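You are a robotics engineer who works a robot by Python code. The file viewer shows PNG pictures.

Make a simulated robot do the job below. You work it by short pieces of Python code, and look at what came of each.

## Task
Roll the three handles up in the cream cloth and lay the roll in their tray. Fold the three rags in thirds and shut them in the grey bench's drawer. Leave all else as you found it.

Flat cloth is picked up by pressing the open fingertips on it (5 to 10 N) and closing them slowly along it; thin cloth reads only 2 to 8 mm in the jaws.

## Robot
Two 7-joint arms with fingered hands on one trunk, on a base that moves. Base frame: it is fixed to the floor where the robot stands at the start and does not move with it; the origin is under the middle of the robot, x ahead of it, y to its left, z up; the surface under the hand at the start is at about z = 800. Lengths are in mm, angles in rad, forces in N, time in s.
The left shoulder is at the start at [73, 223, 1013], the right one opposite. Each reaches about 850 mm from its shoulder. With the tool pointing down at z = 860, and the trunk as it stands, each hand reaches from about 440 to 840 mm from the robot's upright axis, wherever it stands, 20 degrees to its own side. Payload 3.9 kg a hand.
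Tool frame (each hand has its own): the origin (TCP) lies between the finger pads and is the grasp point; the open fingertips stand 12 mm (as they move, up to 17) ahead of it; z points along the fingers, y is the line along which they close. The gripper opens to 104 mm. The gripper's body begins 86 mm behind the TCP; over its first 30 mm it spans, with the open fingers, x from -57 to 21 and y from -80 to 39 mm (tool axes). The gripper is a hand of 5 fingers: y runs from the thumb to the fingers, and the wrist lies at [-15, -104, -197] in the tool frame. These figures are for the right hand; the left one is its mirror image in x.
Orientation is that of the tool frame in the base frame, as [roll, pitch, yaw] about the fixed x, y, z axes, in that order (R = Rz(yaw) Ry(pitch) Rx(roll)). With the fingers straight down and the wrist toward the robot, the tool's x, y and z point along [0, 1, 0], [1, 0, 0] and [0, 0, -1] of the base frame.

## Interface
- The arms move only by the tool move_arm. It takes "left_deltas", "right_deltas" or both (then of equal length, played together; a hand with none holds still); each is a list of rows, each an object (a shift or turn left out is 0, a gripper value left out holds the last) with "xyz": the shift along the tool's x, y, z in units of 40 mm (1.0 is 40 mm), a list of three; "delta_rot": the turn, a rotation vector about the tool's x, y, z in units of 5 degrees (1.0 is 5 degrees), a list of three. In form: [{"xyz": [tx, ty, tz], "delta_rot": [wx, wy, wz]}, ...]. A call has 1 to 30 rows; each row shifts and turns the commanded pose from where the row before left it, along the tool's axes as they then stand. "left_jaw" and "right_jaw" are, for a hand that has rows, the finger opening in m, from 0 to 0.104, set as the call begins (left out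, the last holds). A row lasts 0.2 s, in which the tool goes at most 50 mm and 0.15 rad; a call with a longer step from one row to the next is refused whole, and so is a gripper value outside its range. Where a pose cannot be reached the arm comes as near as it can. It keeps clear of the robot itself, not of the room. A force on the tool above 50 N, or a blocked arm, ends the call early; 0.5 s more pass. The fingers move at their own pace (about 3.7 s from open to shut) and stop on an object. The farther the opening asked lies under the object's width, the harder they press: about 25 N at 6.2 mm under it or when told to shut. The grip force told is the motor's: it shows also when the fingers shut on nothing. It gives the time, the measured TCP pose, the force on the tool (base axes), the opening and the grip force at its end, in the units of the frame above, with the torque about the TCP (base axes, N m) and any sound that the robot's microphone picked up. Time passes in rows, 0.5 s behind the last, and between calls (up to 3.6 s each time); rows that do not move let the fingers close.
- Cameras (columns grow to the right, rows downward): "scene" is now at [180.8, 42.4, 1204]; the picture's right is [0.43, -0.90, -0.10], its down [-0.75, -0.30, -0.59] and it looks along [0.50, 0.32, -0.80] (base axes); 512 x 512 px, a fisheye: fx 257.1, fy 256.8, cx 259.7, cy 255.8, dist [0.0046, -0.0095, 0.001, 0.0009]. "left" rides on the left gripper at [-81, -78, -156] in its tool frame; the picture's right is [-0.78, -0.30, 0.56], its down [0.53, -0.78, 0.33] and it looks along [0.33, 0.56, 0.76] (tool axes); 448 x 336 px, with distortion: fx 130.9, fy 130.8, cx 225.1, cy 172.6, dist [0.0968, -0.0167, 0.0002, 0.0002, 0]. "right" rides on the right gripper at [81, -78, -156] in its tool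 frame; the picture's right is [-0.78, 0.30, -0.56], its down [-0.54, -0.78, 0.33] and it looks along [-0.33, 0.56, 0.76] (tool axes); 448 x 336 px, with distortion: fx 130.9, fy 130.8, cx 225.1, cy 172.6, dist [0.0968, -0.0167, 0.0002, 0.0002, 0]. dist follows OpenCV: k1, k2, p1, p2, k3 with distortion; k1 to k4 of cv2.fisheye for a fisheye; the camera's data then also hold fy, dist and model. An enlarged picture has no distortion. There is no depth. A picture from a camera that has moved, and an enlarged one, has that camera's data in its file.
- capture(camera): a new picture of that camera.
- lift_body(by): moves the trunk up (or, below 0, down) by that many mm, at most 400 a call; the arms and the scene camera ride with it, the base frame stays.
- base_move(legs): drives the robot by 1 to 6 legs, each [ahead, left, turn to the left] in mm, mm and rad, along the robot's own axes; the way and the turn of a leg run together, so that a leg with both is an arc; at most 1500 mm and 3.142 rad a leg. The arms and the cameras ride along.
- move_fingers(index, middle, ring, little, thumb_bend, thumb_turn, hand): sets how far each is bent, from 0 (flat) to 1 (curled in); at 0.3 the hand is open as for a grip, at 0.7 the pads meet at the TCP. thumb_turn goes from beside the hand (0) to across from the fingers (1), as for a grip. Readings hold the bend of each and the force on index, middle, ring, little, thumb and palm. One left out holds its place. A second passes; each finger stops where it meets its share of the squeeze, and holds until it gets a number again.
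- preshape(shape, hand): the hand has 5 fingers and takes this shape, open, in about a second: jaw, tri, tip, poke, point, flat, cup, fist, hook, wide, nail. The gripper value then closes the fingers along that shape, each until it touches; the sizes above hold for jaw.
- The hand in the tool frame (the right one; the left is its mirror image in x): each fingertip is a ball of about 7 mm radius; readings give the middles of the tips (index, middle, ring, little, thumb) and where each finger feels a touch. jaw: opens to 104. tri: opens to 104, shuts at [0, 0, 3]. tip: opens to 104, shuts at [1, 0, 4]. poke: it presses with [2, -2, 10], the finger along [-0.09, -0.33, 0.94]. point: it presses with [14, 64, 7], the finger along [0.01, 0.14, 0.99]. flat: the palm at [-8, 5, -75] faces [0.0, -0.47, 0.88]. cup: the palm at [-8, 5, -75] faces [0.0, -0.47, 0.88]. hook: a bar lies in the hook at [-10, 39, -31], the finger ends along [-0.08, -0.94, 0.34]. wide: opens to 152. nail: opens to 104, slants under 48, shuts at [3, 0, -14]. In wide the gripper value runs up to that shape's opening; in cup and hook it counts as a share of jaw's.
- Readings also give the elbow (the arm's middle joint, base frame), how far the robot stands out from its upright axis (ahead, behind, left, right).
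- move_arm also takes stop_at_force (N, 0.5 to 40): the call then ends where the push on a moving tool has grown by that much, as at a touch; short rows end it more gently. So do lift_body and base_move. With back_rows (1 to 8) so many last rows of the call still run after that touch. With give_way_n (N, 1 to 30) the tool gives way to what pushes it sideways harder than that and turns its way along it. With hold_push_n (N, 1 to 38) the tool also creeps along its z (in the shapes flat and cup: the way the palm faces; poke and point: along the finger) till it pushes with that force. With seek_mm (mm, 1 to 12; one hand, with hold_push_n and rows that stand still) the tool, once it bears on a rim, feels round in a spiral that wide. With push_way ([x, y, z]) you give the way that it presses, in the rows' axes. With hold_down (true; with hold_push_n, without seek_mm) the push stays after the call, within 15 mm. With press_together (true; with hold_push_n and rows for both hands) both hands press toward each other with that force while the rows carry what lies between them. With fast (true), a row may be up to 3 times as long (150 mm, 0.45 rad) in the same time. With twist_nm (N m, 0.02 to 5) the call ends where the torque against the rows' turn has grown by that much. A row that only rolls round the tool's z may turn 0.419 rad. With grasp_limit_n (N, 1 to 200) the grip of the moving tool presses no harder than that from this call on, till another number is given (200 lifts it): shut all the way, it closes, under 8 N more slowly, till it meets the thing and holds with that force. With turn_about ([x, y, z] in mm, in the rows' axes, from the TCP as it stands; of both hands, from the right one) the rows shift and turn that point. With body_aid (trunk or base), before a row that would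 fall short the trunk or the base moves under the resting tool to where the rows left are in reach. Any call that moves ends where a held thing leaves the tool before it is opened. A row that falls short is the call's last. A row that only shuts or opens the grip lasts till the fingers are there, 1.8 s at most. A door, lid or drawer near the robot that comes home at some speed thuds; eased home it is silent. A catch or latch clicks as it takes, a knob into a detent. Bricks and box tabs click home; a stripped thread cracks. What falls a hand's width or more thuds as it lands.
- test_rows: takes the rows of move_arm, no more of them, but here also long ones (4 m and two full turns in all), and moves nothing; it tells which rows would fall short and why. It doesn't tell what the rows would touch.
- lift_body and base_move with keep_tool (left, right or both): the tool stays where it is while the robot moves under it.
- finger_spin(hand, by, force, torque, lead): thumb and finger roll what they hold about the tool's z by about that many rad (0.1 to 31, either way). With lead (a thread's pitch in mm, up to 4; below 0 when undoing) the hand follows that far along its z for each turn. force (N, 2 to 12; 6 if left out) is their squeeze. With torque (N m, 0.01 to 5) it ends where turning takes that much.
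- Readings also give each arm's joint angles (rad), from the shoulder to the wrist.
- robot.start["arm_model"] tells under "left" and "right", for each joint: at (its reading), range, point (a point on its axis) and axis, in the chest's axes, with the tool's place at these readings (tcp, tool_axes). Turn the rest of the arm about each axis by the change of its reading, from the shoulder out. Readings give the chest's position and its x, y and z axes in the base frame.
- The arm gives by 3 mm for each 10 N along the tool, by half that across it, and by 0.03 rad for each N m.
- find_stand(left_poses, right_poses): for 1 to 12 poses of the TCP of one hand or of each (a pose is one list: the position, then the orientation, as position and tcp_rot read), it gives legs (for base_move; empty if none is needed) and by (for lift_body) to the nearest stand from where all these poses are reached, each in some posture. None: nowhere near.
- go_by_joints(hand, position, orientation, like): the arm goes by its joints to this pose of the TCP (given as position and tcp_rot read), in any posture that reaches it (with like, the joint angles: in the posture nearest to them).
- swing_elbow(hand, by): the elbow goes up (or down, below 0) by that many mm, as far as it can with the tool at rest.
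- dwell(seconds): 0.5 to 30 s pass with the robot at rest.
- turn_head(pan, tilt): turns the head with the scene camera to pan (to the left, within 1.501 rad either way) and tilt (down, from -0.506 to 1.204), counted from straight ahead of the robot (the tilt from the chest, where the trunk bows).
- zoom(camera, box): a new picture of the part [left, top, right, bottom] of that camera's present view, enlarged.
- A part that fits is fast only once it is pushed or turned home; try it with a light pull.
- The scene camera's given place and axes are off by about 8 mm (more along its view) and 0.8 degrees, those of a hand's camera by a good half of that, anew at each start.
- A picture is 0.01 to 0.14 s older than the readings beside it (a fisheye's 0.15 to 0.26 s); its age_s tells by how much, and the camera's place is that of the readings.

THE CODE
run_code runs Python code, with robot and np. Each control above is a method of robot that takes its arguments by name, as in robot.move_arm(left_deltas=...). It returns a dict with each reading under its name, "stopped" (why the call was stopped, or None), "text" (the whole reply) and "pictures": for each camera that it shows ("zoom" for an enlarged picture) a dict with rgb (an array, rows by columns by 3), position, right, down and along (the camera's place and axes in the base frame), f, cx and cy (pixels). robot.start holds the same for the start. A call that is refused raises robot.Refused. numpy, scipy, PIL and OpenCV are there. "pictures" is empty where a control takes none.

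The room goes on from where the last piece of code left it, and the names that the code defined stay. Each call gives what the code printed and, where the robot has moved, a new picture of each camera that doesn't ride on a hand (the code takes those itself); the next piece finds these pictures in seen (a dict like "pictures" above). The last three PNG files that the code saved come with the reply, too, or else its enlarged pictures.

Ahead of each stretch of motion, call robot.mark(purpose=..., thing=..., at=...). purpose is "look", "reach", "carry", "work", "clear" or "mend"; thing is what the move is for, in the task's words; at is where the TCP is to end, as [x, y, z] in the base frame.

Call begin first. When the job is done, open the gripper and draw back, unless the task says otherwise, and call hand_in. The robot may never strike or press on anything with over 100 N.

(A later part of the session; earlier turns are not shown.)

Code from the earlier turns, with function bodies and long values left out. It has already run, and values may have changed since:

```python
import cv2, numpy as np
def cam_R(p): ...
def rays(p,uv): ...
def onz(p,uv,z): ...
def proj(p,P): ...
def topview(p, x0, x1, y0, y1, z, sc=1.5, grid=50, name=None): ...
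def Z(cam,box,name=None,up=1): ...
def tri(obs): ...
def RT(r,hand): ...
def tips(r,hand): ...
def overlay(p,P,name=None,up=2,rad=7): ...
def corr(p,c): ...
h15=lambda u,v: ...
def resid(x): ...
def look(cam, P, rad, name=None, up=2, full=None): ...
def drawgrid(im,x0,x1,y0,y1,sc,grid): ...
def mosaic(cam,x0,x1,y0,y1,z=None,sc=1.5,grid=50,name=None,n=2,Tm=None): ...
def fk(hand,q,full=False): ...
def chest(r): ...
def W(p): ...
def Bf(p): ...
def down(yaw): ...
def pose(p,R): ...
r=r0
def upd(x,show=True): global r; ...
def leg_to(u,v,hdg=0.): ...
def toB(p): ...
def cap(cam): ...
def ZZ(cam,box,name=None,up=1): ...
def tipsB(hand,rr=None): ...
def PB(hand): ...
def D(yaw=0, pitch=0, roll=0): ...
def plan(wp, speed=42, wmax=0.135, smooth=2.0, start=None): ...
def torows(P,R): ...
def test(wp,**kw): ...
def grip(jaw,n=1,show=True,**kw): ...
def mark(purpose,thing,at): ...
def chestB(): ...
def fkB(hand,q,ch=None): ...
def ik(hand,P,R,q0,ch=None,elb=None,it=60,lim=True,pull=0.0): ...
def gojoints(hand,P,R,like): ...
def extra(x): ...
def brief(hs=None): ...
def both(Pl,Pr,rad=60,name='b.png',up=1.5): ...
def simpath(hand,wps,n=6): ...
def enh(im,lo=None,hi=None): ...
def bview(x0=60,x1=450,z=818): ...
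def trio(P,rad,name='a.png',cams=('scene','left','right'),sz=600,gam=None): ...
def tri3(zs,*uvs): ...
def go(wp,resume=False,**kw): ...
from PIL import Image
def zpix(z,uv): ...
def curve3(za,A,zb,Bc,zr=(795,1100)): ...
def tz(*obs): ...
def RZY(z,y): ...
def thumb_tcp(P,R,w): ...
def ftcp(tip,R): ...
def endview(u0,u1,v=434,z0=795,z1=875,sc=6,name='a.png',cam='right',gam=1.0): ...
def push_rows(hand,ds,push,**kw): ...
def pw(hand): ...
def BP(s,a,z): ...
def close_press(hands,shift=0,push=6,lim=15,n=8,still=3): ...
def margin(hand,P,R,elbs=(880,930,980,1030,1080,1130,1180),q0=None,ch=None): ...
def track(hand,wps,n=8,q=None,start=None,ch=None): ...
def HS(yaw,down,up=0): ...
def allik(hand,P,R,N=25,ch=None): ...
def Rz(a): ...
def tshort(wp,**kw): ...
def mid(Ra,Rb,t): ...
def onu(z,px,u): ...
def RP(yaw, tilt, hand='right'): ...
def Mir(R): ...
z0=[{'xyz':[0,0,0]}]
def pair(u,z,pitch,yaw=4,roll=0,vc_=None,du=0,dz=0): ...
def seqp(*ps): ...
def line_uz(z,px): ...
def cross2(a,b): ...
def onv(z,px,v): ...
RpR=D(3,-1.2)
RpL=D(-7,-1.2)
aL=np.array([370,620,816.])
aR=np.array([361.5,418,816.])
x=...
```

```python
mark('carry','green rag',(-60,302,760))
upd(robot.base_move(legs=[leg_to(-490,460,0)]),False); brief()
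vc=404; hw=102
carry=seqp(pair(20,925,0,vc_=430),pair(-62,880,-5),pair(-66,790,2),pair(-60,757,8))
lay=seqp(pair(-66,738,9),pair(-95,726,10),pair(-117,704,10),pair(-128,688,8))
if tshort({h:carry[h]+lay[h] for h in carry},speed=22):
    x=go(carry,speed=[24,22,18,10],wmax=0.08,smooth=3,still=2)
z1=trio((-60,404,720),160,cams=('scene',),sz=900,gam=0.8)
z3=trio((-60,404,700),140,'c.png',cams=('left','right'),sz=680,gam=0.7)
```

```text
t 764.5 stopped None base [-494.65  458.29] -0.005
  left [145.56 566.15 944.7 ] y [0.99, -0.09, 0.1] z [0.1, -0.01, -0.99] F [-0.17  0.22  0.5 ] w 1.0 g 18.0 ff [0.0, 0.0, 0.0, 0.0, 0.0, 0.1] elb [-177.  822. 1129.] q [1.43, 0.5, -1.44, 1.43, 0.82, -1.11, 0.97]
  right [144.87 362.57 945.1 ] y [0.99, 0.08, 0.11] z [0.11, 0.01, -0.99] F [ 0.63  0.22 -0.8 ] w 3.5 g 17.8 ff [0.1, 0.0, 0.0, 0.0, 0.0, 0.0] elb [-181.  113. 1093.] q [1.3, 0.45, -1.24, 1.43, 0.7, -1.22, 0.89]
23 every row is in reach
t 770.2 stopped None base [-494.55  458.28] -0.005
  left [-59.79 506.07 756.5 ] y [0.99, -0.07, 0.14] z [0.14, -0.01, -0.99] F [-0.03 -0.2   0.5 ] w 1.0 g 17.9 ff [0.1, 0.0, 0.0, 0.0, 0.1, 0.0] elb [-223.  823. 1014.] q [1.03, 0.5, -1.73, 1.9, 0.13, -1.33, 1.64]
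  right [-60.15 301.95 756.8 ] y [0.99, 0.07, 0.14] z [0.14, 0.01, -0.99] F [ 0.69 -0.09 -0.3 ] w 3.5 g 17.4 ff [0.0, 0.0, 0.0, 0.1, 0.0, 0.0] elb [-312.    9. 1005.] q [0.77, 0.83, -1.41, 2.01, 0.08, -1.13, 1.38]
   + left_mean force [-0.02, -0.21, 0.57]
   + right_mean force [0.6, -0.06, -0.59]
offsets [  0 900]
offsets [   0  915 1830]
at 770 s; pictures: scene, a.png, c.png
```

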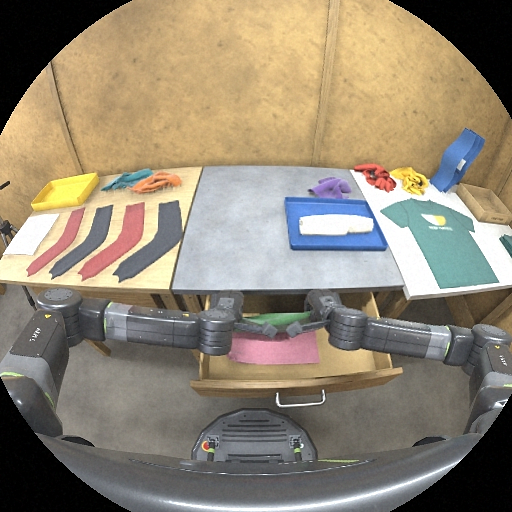

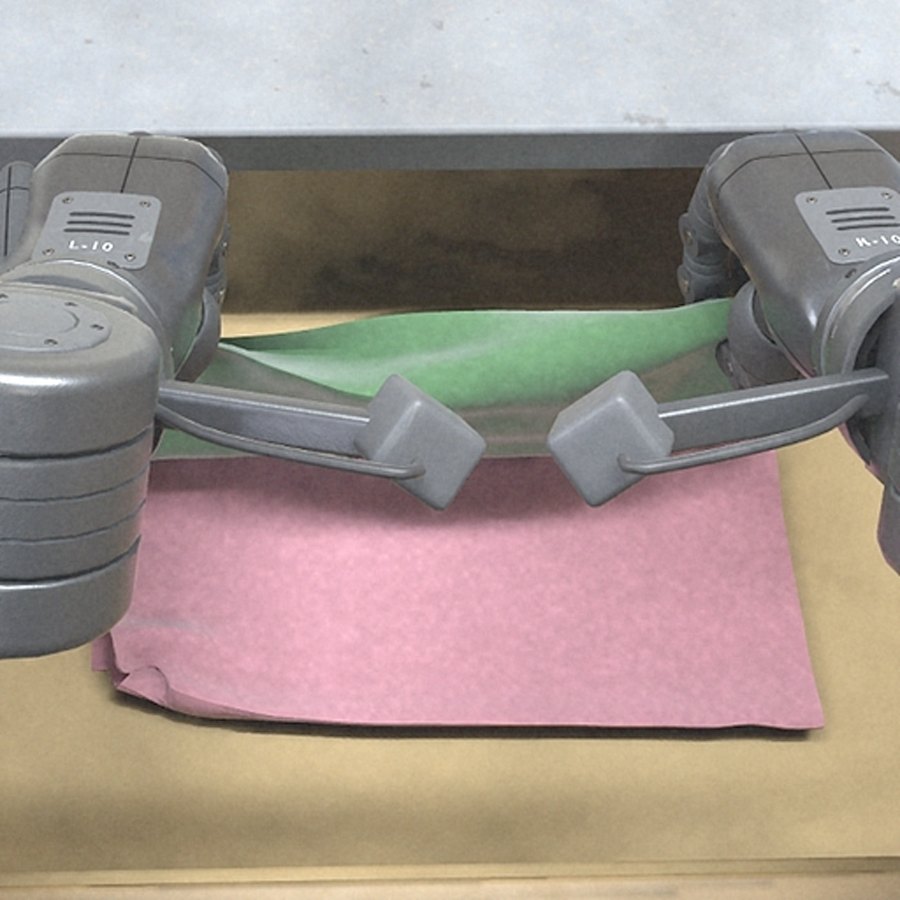

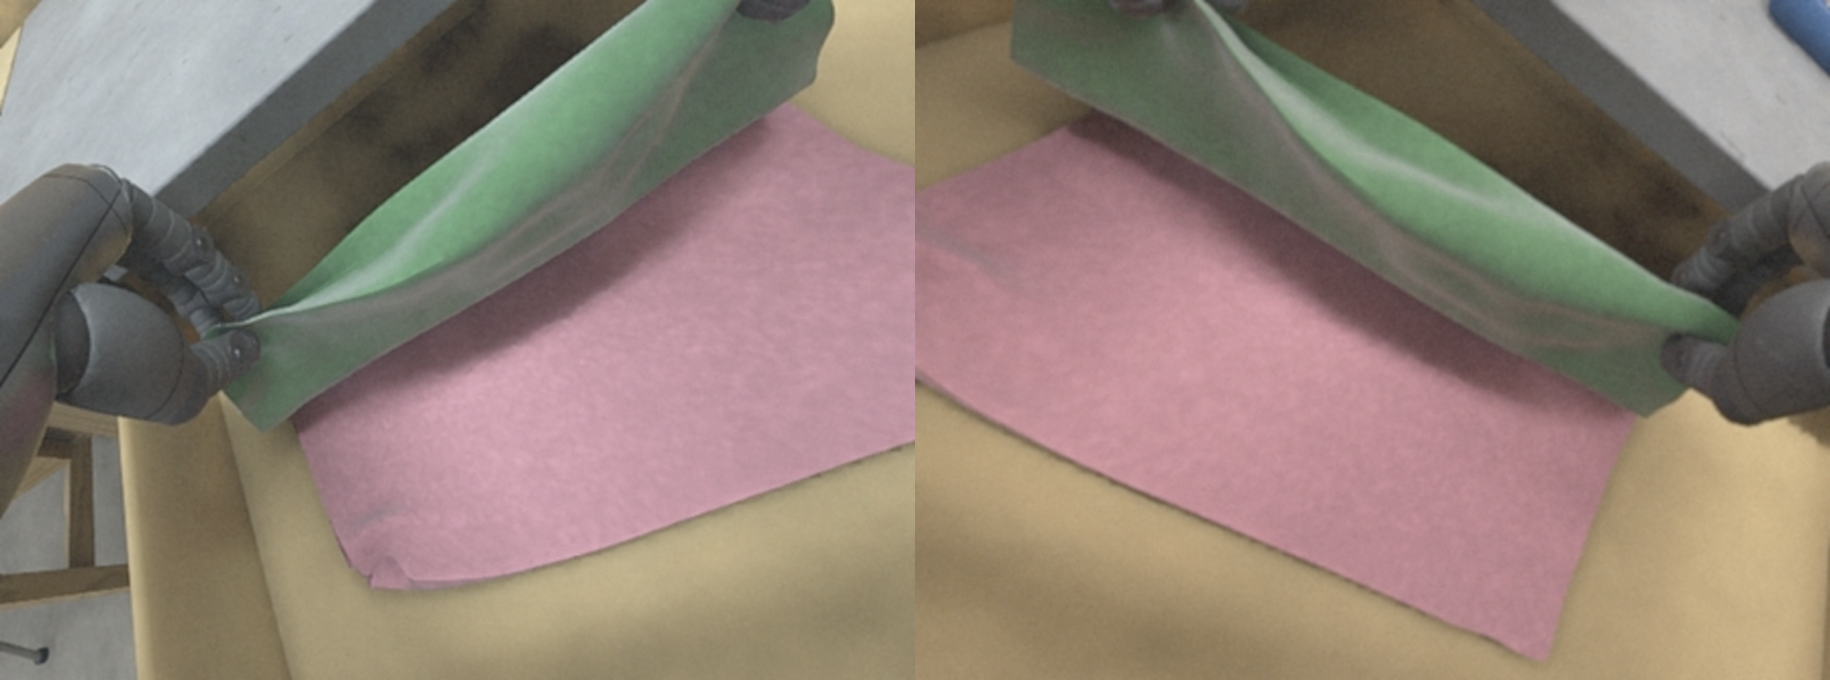

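```python
print(tri3(z3,(262,430),(1012,58)),tri3(z3,(813,82),(1648,416)))
lay=seqp(pair(-68,738,9),pair(-97,726,10),pair(-119,706,10),pair(-130,692,8))
mark('carry','green rag',(-130,vc-hw,692))
x=go(lay,speed=[8,10,10,8],wmax=0.06,smooth=2,still=1)
_=mosaic('scene',-260,60,200,620,z=678,sc=2.3,name='a.png')
z3=trio((-100,404,685),140,'c.png',cams=('left','right'),sz=680,gam=0.7)
```

```text
(array([-79.17, 544.36, 693.52]), array([0.63, 0.63])) (array([-65.57, 272.48, 683.78]), array([1.4, 1.4]))
t 773.1 stopped None base [-494.53  458.38] -0.005
  left [-130.25  506.17  692.6 ] y [0.99, -0.07, 0.14] z [0.14, -0.01, -0.99] F [ 0.2  -0.03  0.9 ] w 1.3 g 17.9 ff [0.1, 0.0, 0.0, 0.1, 0.0, 0.1] elb [-251.  817.  974.] q [0.87, 0.47, -1.85, 1.89, -0.08, -1.38, 1.78]
  right [-130.18  302.29  693.  ] y [0.99, 0.07, 0.14] z [0.14, 0.02, -0.99] F [ 0.4  -0.05 -0.4 ] w 3.5 g 17.9 ff [0.0, 0.1, 0.0, 0.0, 0.0, 0.1] elb [-353.    8.  978.] q [0.57, 0.84, -1.48, 2.01, -0.2, -1.11, 1.54]
offsets [   0  915 1830]
at 773 s; pictures: scene, a.png, c.png
```

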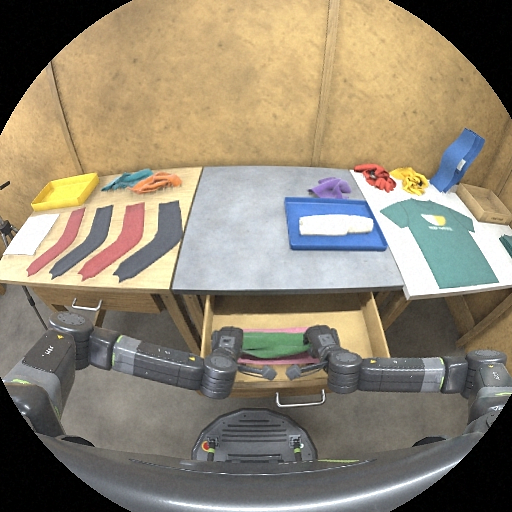

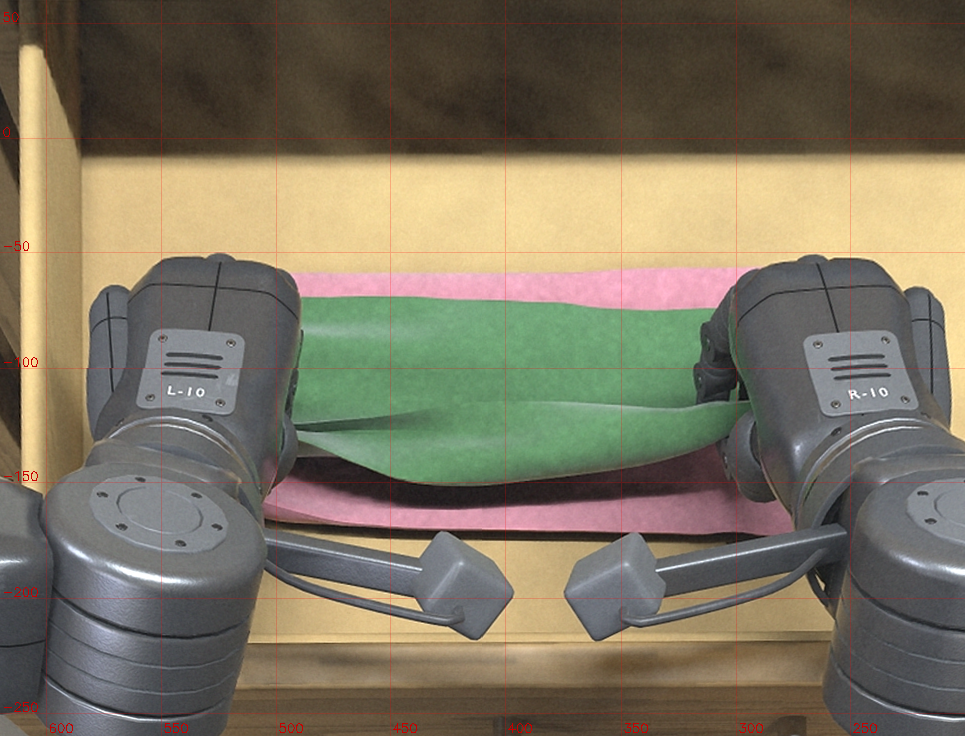

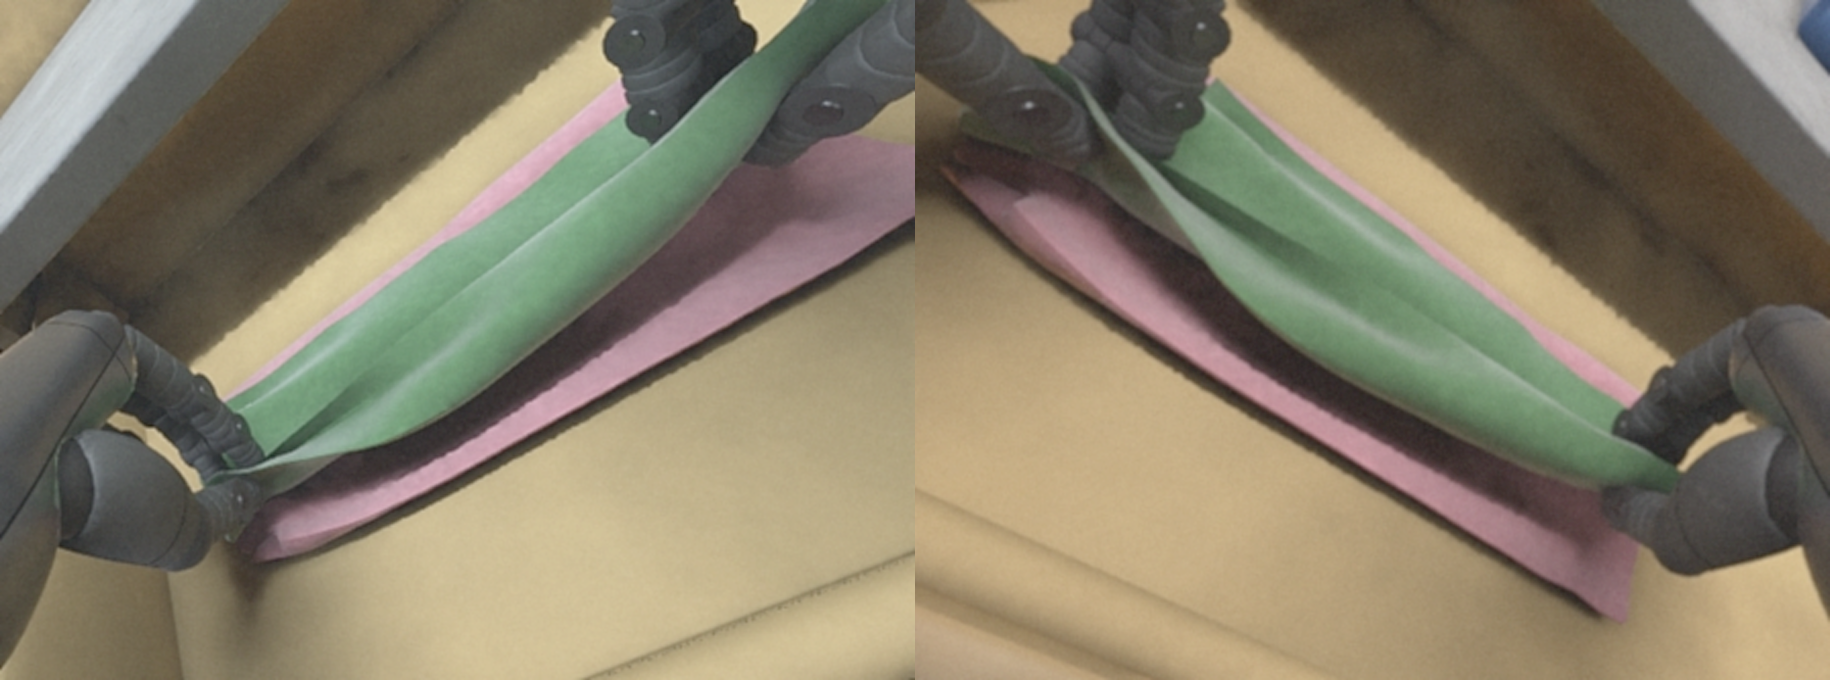

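```python
mark('clear','green rag',(-110,vc-hw,800))
x=grip({'left':46,'right':46},4,show=False)
up=seqp(pair(-146,694,-2),pair(-150,715,-8),pair(-135,755,-8),pair(-108,810,-8))
x=go(up,speed=[7,10,18,22],smooth=2,resume=True)
_=mosaic('scene',-260,60,200,620,z=680,sc=2.3,name='a.png')
z3=trio((-110,404,680),150,'c.png',cams=('left','right'),sz=680,gam=0.7)
```

```text
t 778.0 stopped None base [-494.55  458.28] -0.005
  left [-107.83  505.7   809.5 ] y [0.99, -0.07, -0.14] z [-0.14, 0.01, -0.99] F [0.04 0.3  0.4 ] w 46.7 g 0.1 ff [0.0, 0.0, 0.0, 0.1, 0.1, 0.0] elb [-208.  828. 1044.] q [1.14, 0.52, -1.61, 2.04, 0.58, -1.48, 1.52]
  right [-107.11  302.14  809.8 ] y [0.99, 0.07, -0.14] z [-0.14, -0.02, -0.99] F [ 0.57 -0.27 -0.1 ] w 47.0 g 0.1 ff [0.0, 0.1, 0.0, 0.0, 0.0, 0.0] elb [-293.    2. 1035.] q [0.92, 0.86, -1.34, 2.16, 0.56, -1.38, 1.23]
offsets [   0  915 1830]
at 778 s; pictures: scene, a.png, c.png
```

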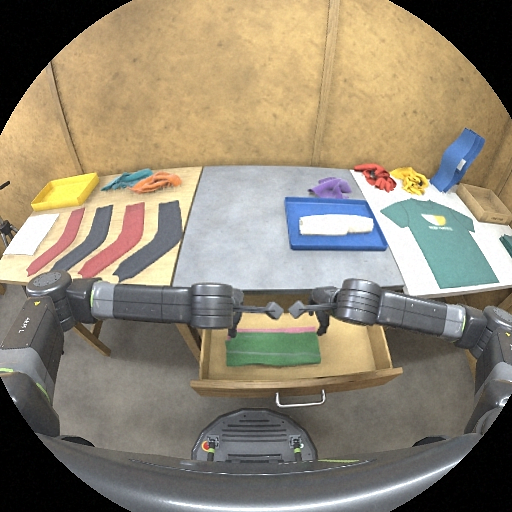

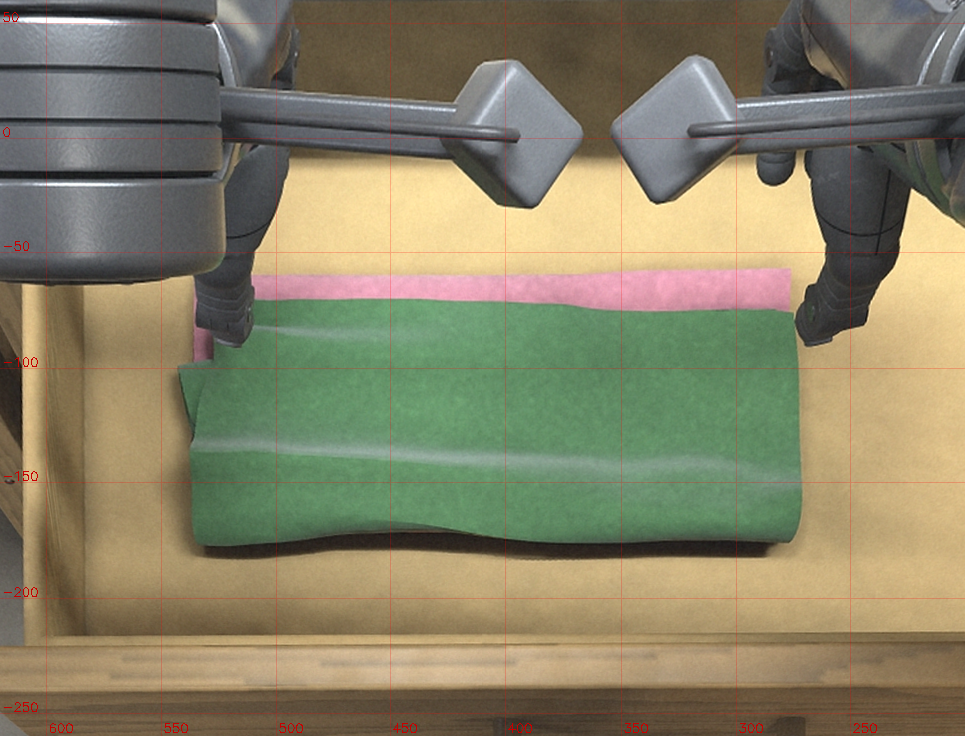

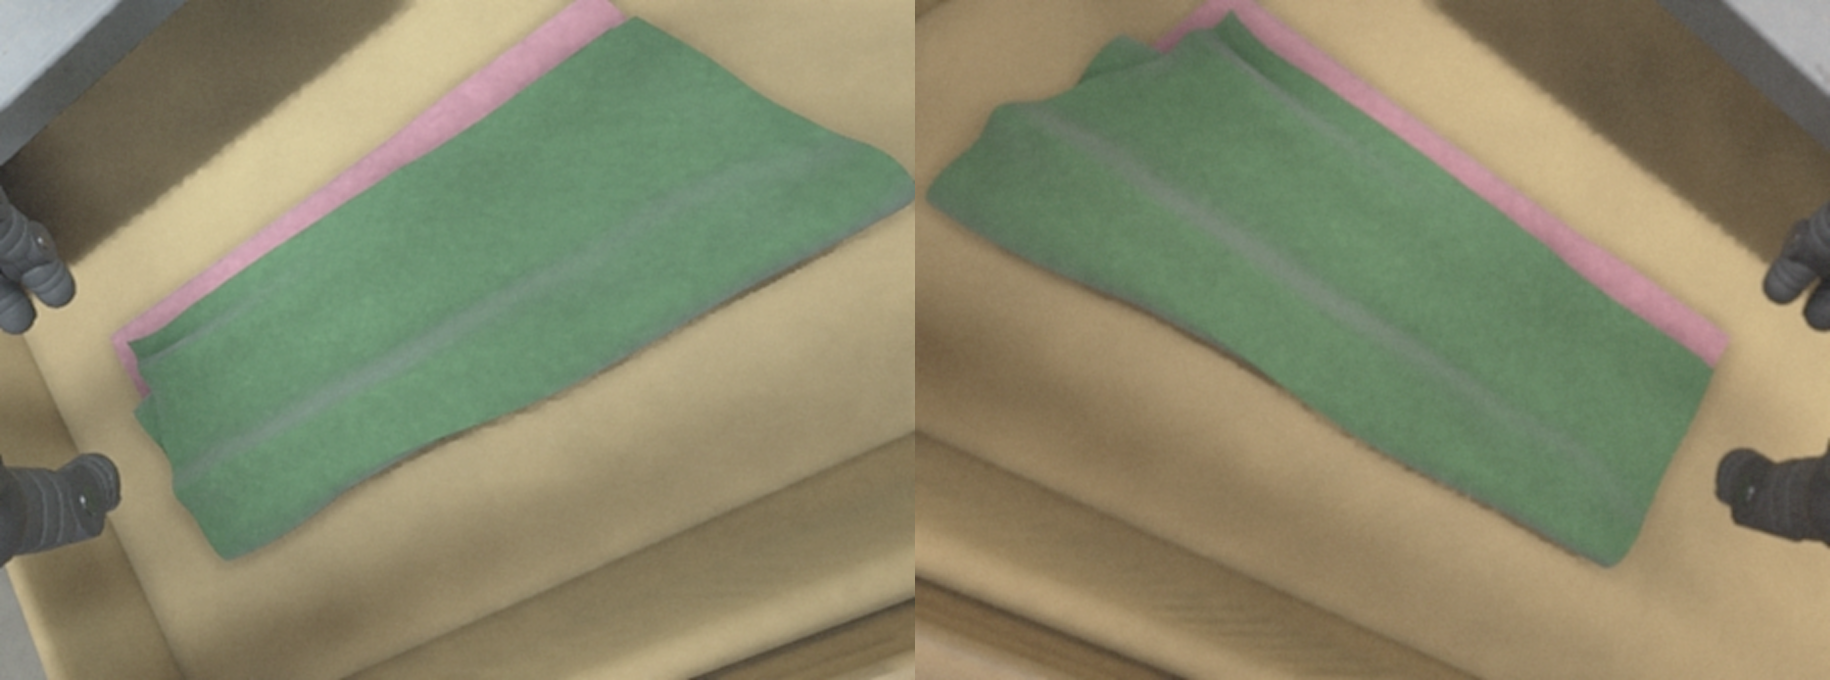

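```python
z1=trio((480,145,815),125,cams=('scene',),sz=900,gam=0.8); zP0=z1[0]
f1=cap('left'); f2=cap('right')
Image.fromarray(np.hstack([cv2.resize(f1['rgb'],None,fx=2,fy=2),cv2.resize(f2['rgb'],None,fx=2,fy=2)])).save('b.png')
print(r['text'][-520:])
```

```text
offsets [  0 900]
joint angles: [0.915, 0.86, -1.34, 2.161, 0.562, -1.381, 1.229]
right_elbow: [212.0, 26.0, 1035.0]
left joints allow a turn about the tool's z of: [4.014, -1.571]
right joints allow a turn about the tool's z of: [1.745, -4.014]
trunk travel left (down, up): [-294.0, 98.0]
robot x, y, heading: [-46.0, 452.4, 0.123]
stands out: [460.0, 370.0, 430.0, 530.0]
chest position: [-61.9, 453.0, 1178.8]
chest axes: [[0.9914, 0.1256, -0.0371], [-0.1257, 0.9921, 0.0006], [0.0369, 0.0041, 0.9993]]
head pan, tilt: [-0.002, 0.801]
at 778 s; pictures: a.png, b.png
```

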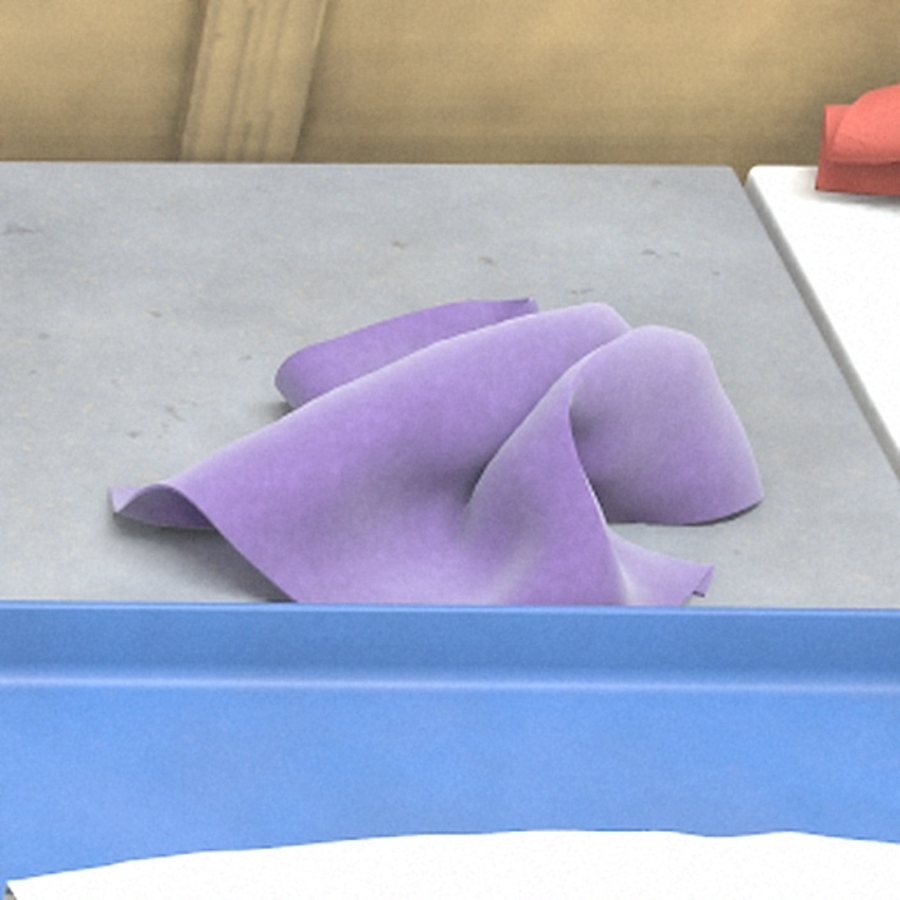

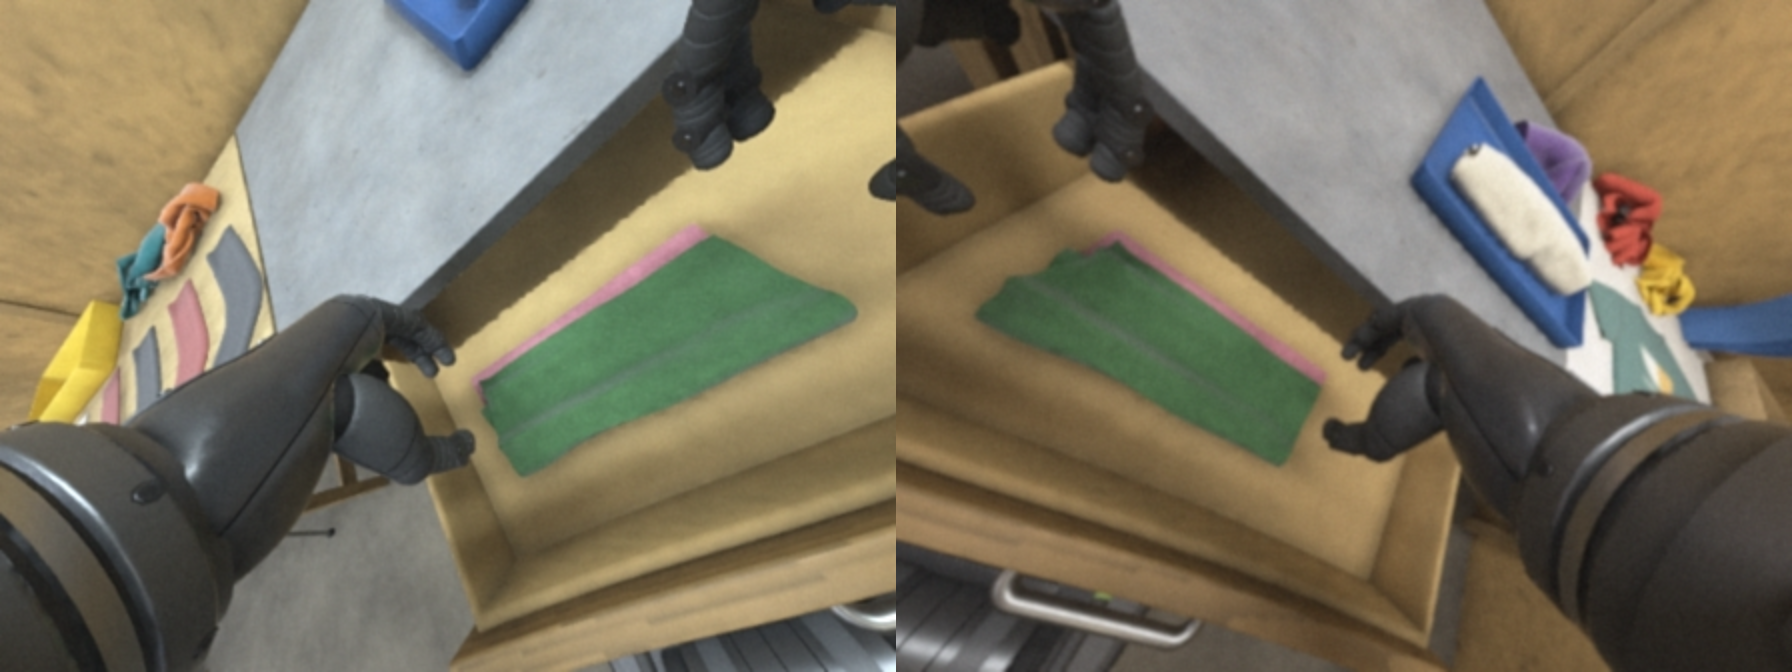

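```python
mark('reach','purple rag',(445,243,900))
wp={'left':[((-85,510,870),D(-8,-6)),((20,510,900),D(-25,10)),((130,480,925),D(-50,32))],'right':[((-85,300,870),D(5,-6)),((50,270,905),D(8,5)),((235,232,905),D(12,16))]}
if tshort(wp,speed=35):
    x=go(wp,jaw={'left':32,'right':40},speed=[25,38,38],smooth=3,show=False)
    upd(robot.base_move(legs=[leg_to(-292,470,0)]),False); brief()
z1=trio((475,215,815),70,cams=('scene','left','right'),sz=520,gam=0.8)
```

```text
14 every row is in reach
t 784.8 stopped None base [-286.74  475.59] -0.001
  left [332.91 491.83 924.9 ] y [0.55, -0.65, 0.53] z [0.34, -0.4, -0.85] F [-0.09  0.11  0.8 ] w 32.3 g 0.1 ff [0.0, 0.1, 0.0, 0.0, 0.0, 0.1] elb [  20.  852. 1146.] q [1.51, 0.55, -1.88, 1.4, 1.03, -0.0, 0.51]
  right [438.66 245.01 905.5 ] y [0.94, 0.2, 0.28] z [0.27, 0.06, -0.96] F [ 0.05  0.4  -0.4 ] w 38.7 g 0.1 ff [0.0, 0.1, 0.1, 0.0, 0.0, 0.1] elb [   3.   94. 1080.] q [1.23, 0.55, -1.18, 1.02, 0.93, -0.66, 0.34]
offsets [   0  520 1220 1920]
at 785 s; pictures: scene, a.png
```

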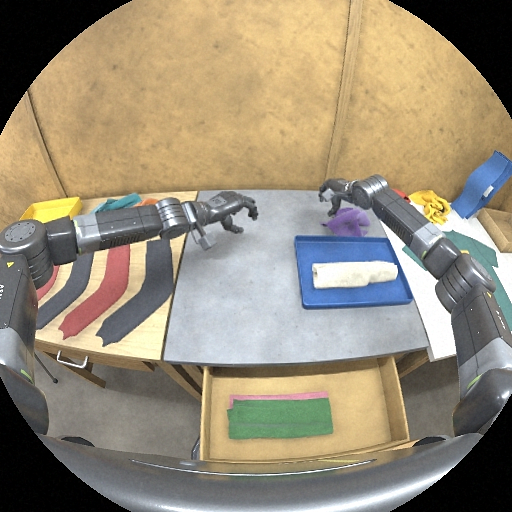

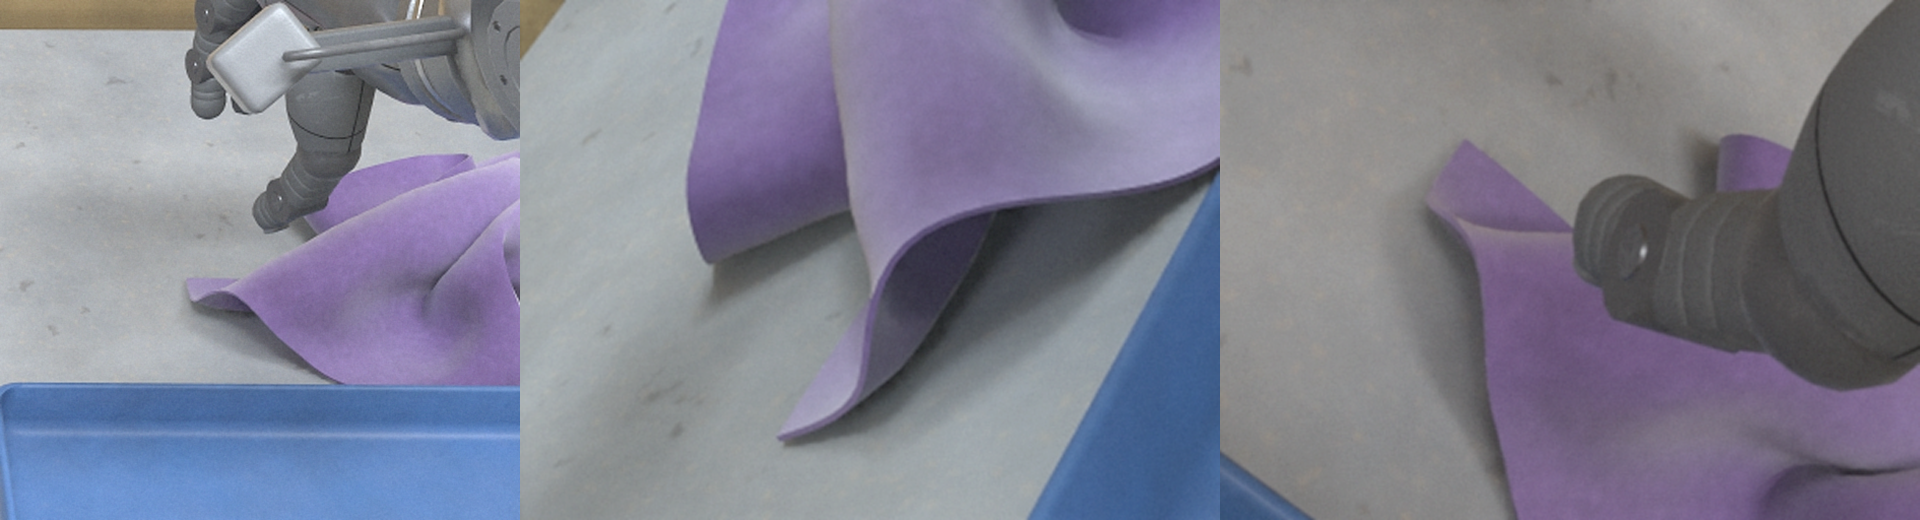

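```python
print('tip',tri3(z1,(187,279),(780,438),(1466,140)))
print(curve3(z1[1],[(820,420),(852,398),(866,350),(872,305),(885,270),(910,241),(960,216),(1040,199),(1120,190)],z1[2],[(1466,140),(1427,200),(1455,228),(1475,260),(1483,330),(1490,400),(1512,520)]).round(1))
print('far edge',onz(z1[2],zpix(z1[2],[(1520,187),(1570,230)]),803).round(1))
print('ridge',curve3(z1[2],[(1480,228),(1520,233),(1570,236)],z1[1],[(872,295),(855,230),(845,150),(832,60),(828,0)]).round(1))
_=mosaic('scene',-260,60,60,640,z=760,sc=1.5,name='b.png')
```

```text
tip (array([482.61, 243.39, 799.23]), array([0.62, 0.56, 0.24]))
[[472.4 244.  802.    0.3]
 [462.3 245.4 806.    0.2]
 [452.7 246.5 815.5   0.2]
 [447.2 245.5 823.    0.1]
 [444.3 241.9 826.5   0.6]
 [441.1 236.9 827.5   0.2]
 [435.2 231.  826.    0.5]
 [428.9 220.8 819.    1. ]
 [423.9 209.6 810.    0.1]]
far edge [[478.9 227.8 803. ]
 [478.3 212.5 803. ]]
ridge [[453.3 236.  818.5   4.5]
 [462.6 226.  812.5   2.8]
 [472.5 214.2 809.    0.1]]
at 785 s; pictures: b.png
```

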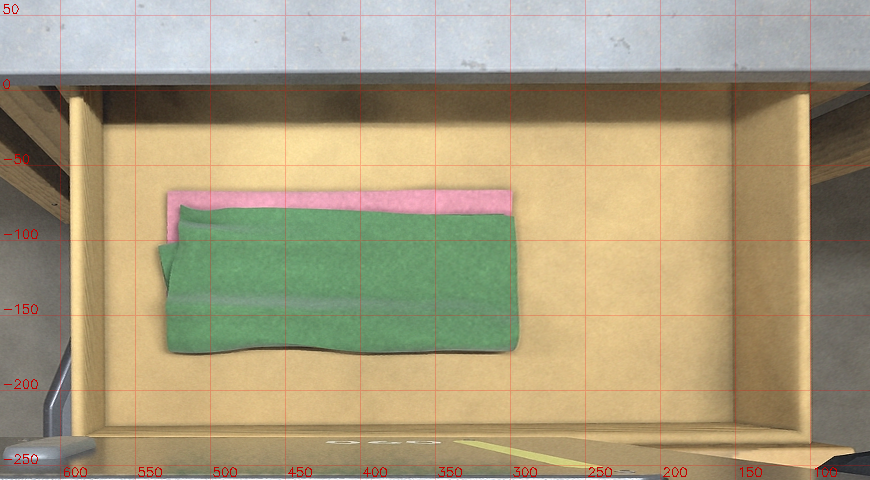

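```python
z2=trio((480,140,815),120,'b.png',cams=('left','right'),sz=700,gam=0.7)
z3=trio((450,90,815),75,'c.png',cams=('scene','left'),sz=700,gam=0.8)
```

```text
offsets [   0  942 1884]
offsets [   0  700 1642]
at 785 s; pictures: b.png, c.png
```

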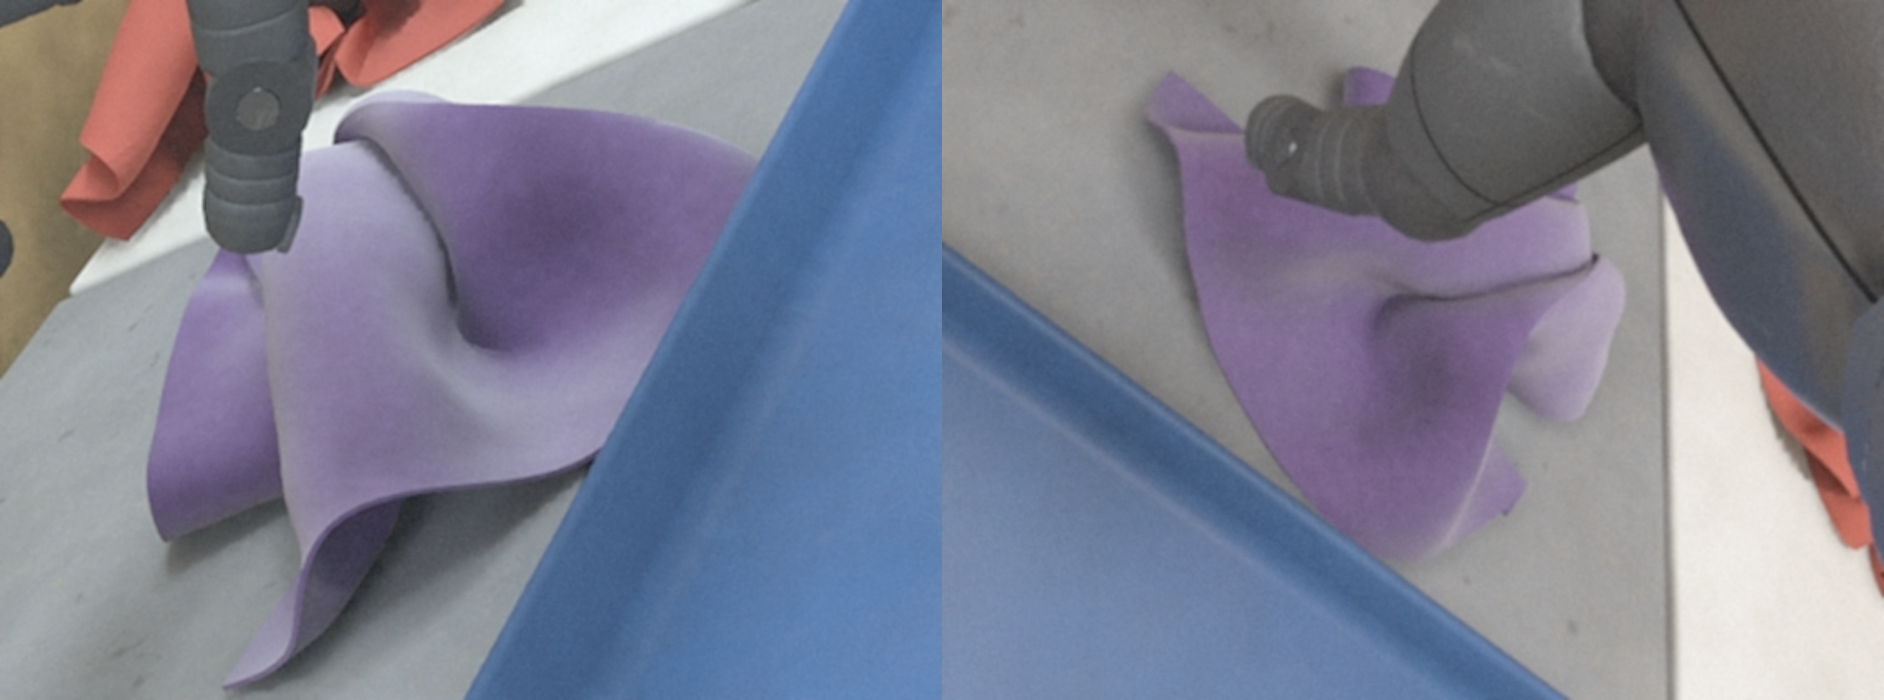

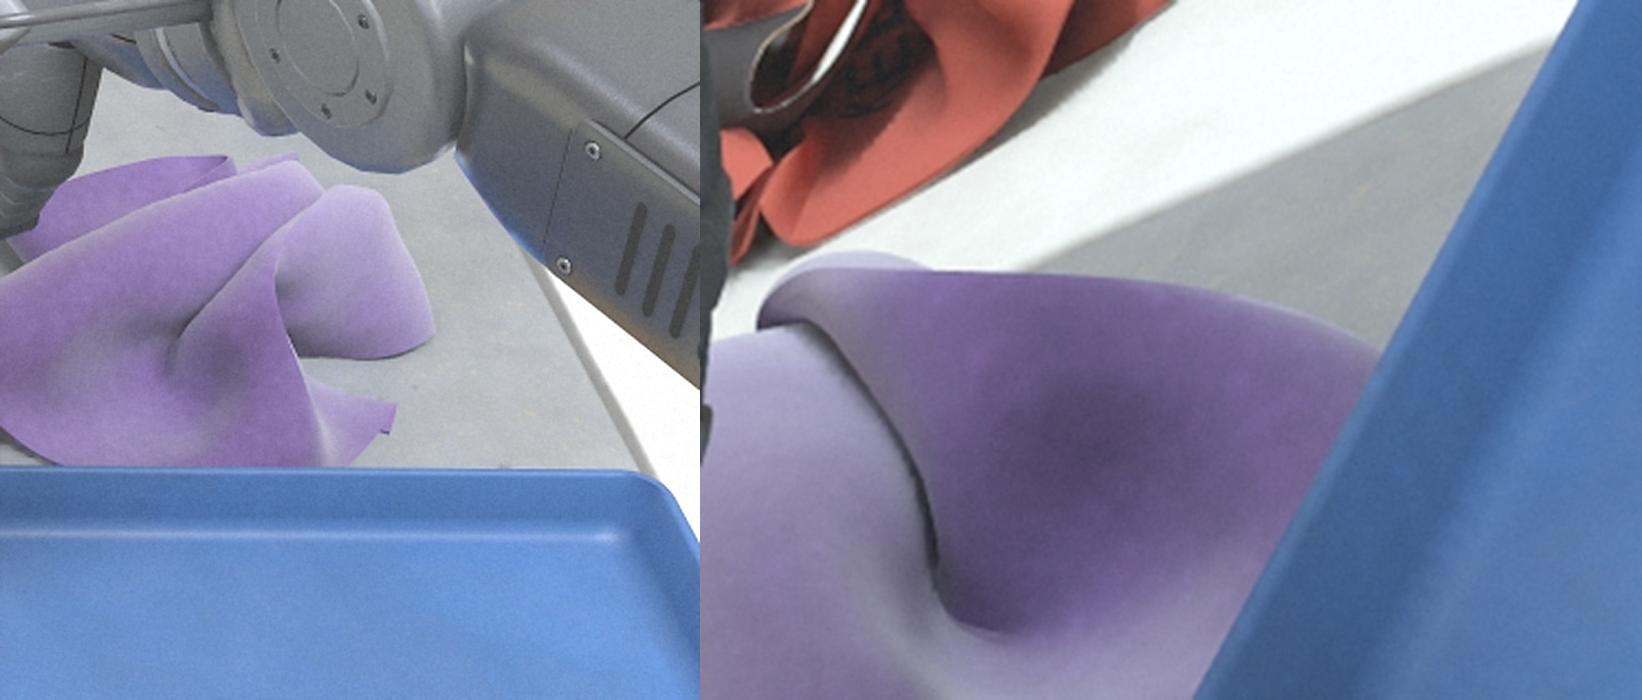

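```python
Rp=D(10,11); Gp=np.array([451,229,821.])
if tshort({'right':[(Gp+[3,0,30],Rp),(Gp,Rp)]}):
    mark('reach','purple rag',Gp)
    x=go({'right':[(Gp+[3,0,30],Rp),(Gp+[1,0,14],Rp)]},jaw=32,speed=[16,8],smooth=2,still=1)
z1=trio((430,228,830),60,cams=('left','right'),sz=680,gam=0.7); print(tipsB('right')[[0,1,4]])
```

```text
5 every row is in reach
t 787.5 stopped None base [-286.74  475.59] -0.001
  left [333.32 491.88 924.7 ] y [0.55, -0.65, 0.53] z [0.34, -0.4, -0.85] F [-0.17  0.22  0.6 ] w 32.3 g 0.1 ff [0.0, 0.0, 0.0, 0.0, 0.1, 0.0] elb [  20.  852. 1146.] q [1.51, 0.55, -1.88, 1.4, 1.04, -0.0, 0.51]
  right [451.54 228.33 834.7 ] y [0.97, 0.17, 0.19] z [0.19, 0.04, -0.98] F [ 0.22 -0.63 -0.2 ] w 32.0 g 0.1 ff [0.0, 0.0, 0.1, 0.1, 0.1, 0.0] elb [  19.  141. 1063.] q [1.2, 0.4, -1.16, 0.67, 1.08, -0.58, 0.09]
offsets [   0  915 1830]
[[472.48 241.6  835.19]
 [476.83 223.69 835.07]
 [428.99 225.24 827.04]]
at 788 s; pictures: scene, a.png
```

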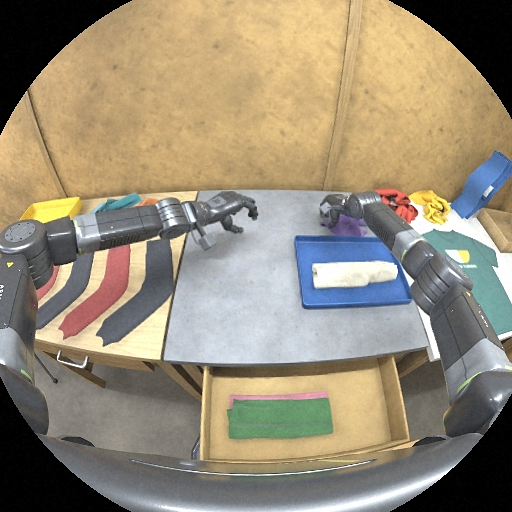

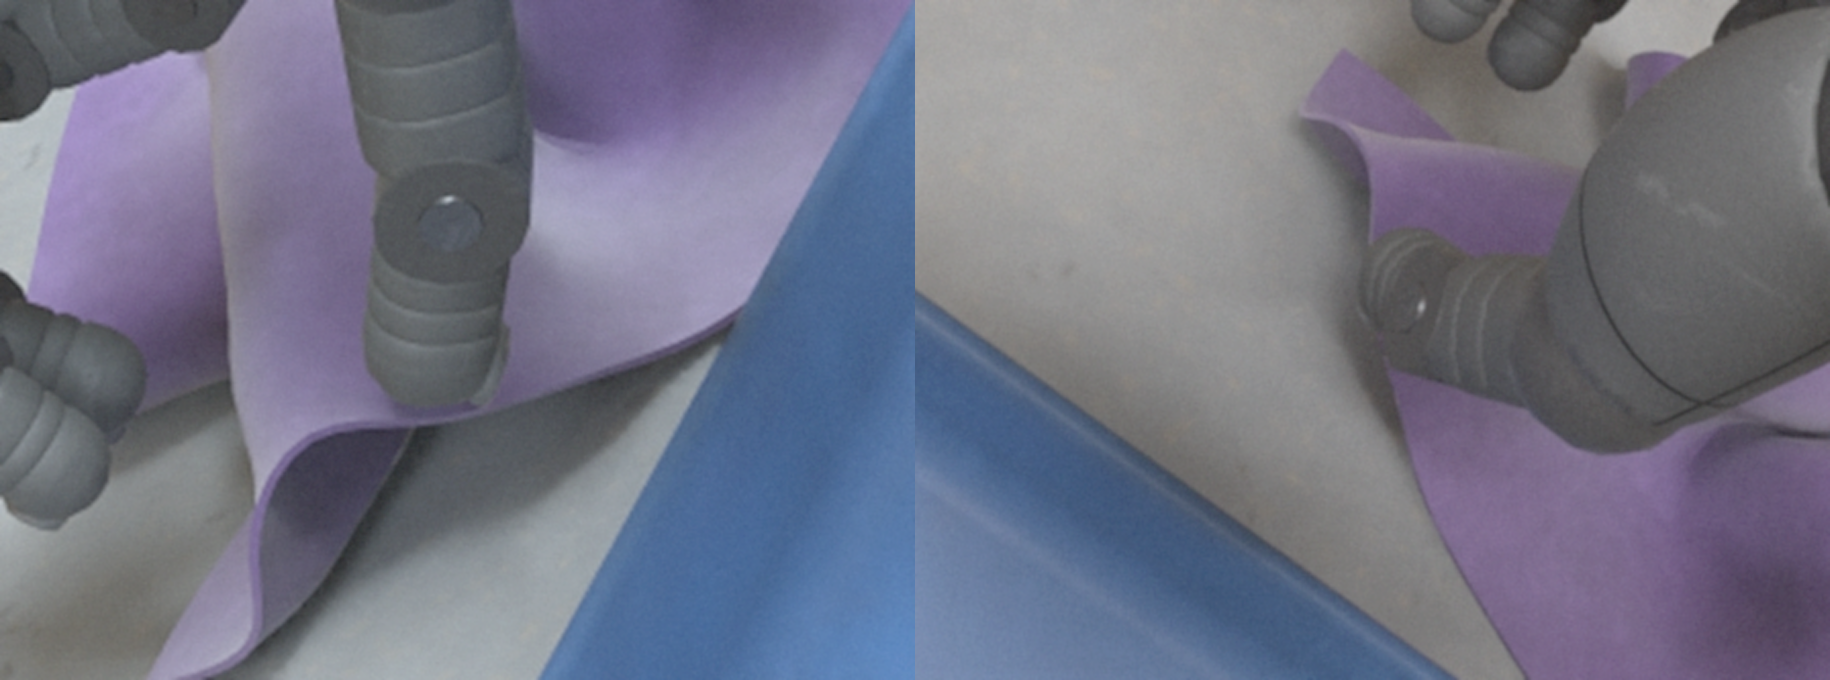

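```python
Rp=D(15,12); Gp=np.array([451,220,821.]); mark('reach','purple rag',Gp)
x=go({'right':[(Gp+[0,0,12],Rp),(Gp,Rp)]},speed=[8,6],smooth=1,stop_at_force=5,show=True)
z2=trio((445,225,820),45,'b.png',cams=('left','right'),sz=500,gam=0.7)
x=robot.move_arm(right_deltas=[{'xyz':[0,0,1.0/40]}]*4+z0*3,right_jaw=0.0,grasp_limit_n=18); upd(x,False); brief()
z1=trio((445,225,820),45,cams=('left','right'),sz=600,gam=0.7); print(tipsB('right')[[0,1,4]])
```

```text
t 788.9 stopped None base [-286.74  475.59] -0.001
  left [333.33 491.98 924.6 ] y [0.55, -0.65, 0.53] z [0.34, -0.4, -0.85] F [-0.21 -0.07  0.6 ] w 32.3 g 0.1 ff [0.0, 0.0, 0.0, 0.0, 0.0, 0.0] elb [  20.  852. 1146.] q [1.51, 0.55, -1.88, 1.4, 1.04, -0.0, 0.51]
  right [450.8  220.26 821.1 ] y [0.95, 0.25, 0.2] z [0.2, 0.05, -0.98] F [ 0.27 -0.24 -0.4 ] w 32.0 g 0.1 ff [0.1, 0.0, 0.0, 0.1, 0.1, 0.0] elb [  19.  147. 1057.] q [1.18, 0.38, -1.09, 0.57, 1.26, -0.55, -0.22]
offsets [   0  673 1346]
t 790.8 stopped None base [-286.74  475.59] -0.001
  left [333.25 492.19 924.6 ] y [0.55, -0.65, 0.53] z [0.34, -0.4, -0.85] F [-0.2   0.03  0.8 ] w 32.3 g 0.1 ff [0.0, 0.0, 0.1, 0.1, 0.1, 0.0] elb [  20.  852. 1146.] q [1.51, 0.55, -1.88, 1.4, 1.04, -0.0, 0.51]
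  right [451.66 220.65 817.6 ] y [0.95, 0.25, 0.2] z [0.2, 0.05, -0.98] F [ 0.28 -0.14 -0.4 ] w 0.0 g 18.3 ff [0.0, 0.1, 0.1, 0.0, 0.0, 0.0] elb [  20.  152. 1056.] q [1.18, 0.36, -1.08, 0.54, 1.28, -0.55, -0.25]
offsets [   0  807 1614]
[[451.68 229.54 814.48]
 [459.77 215.23 814.06]
 [443.71 217.93 811.26]]
at 791 s; pictures: scene, b.png, a.png
```

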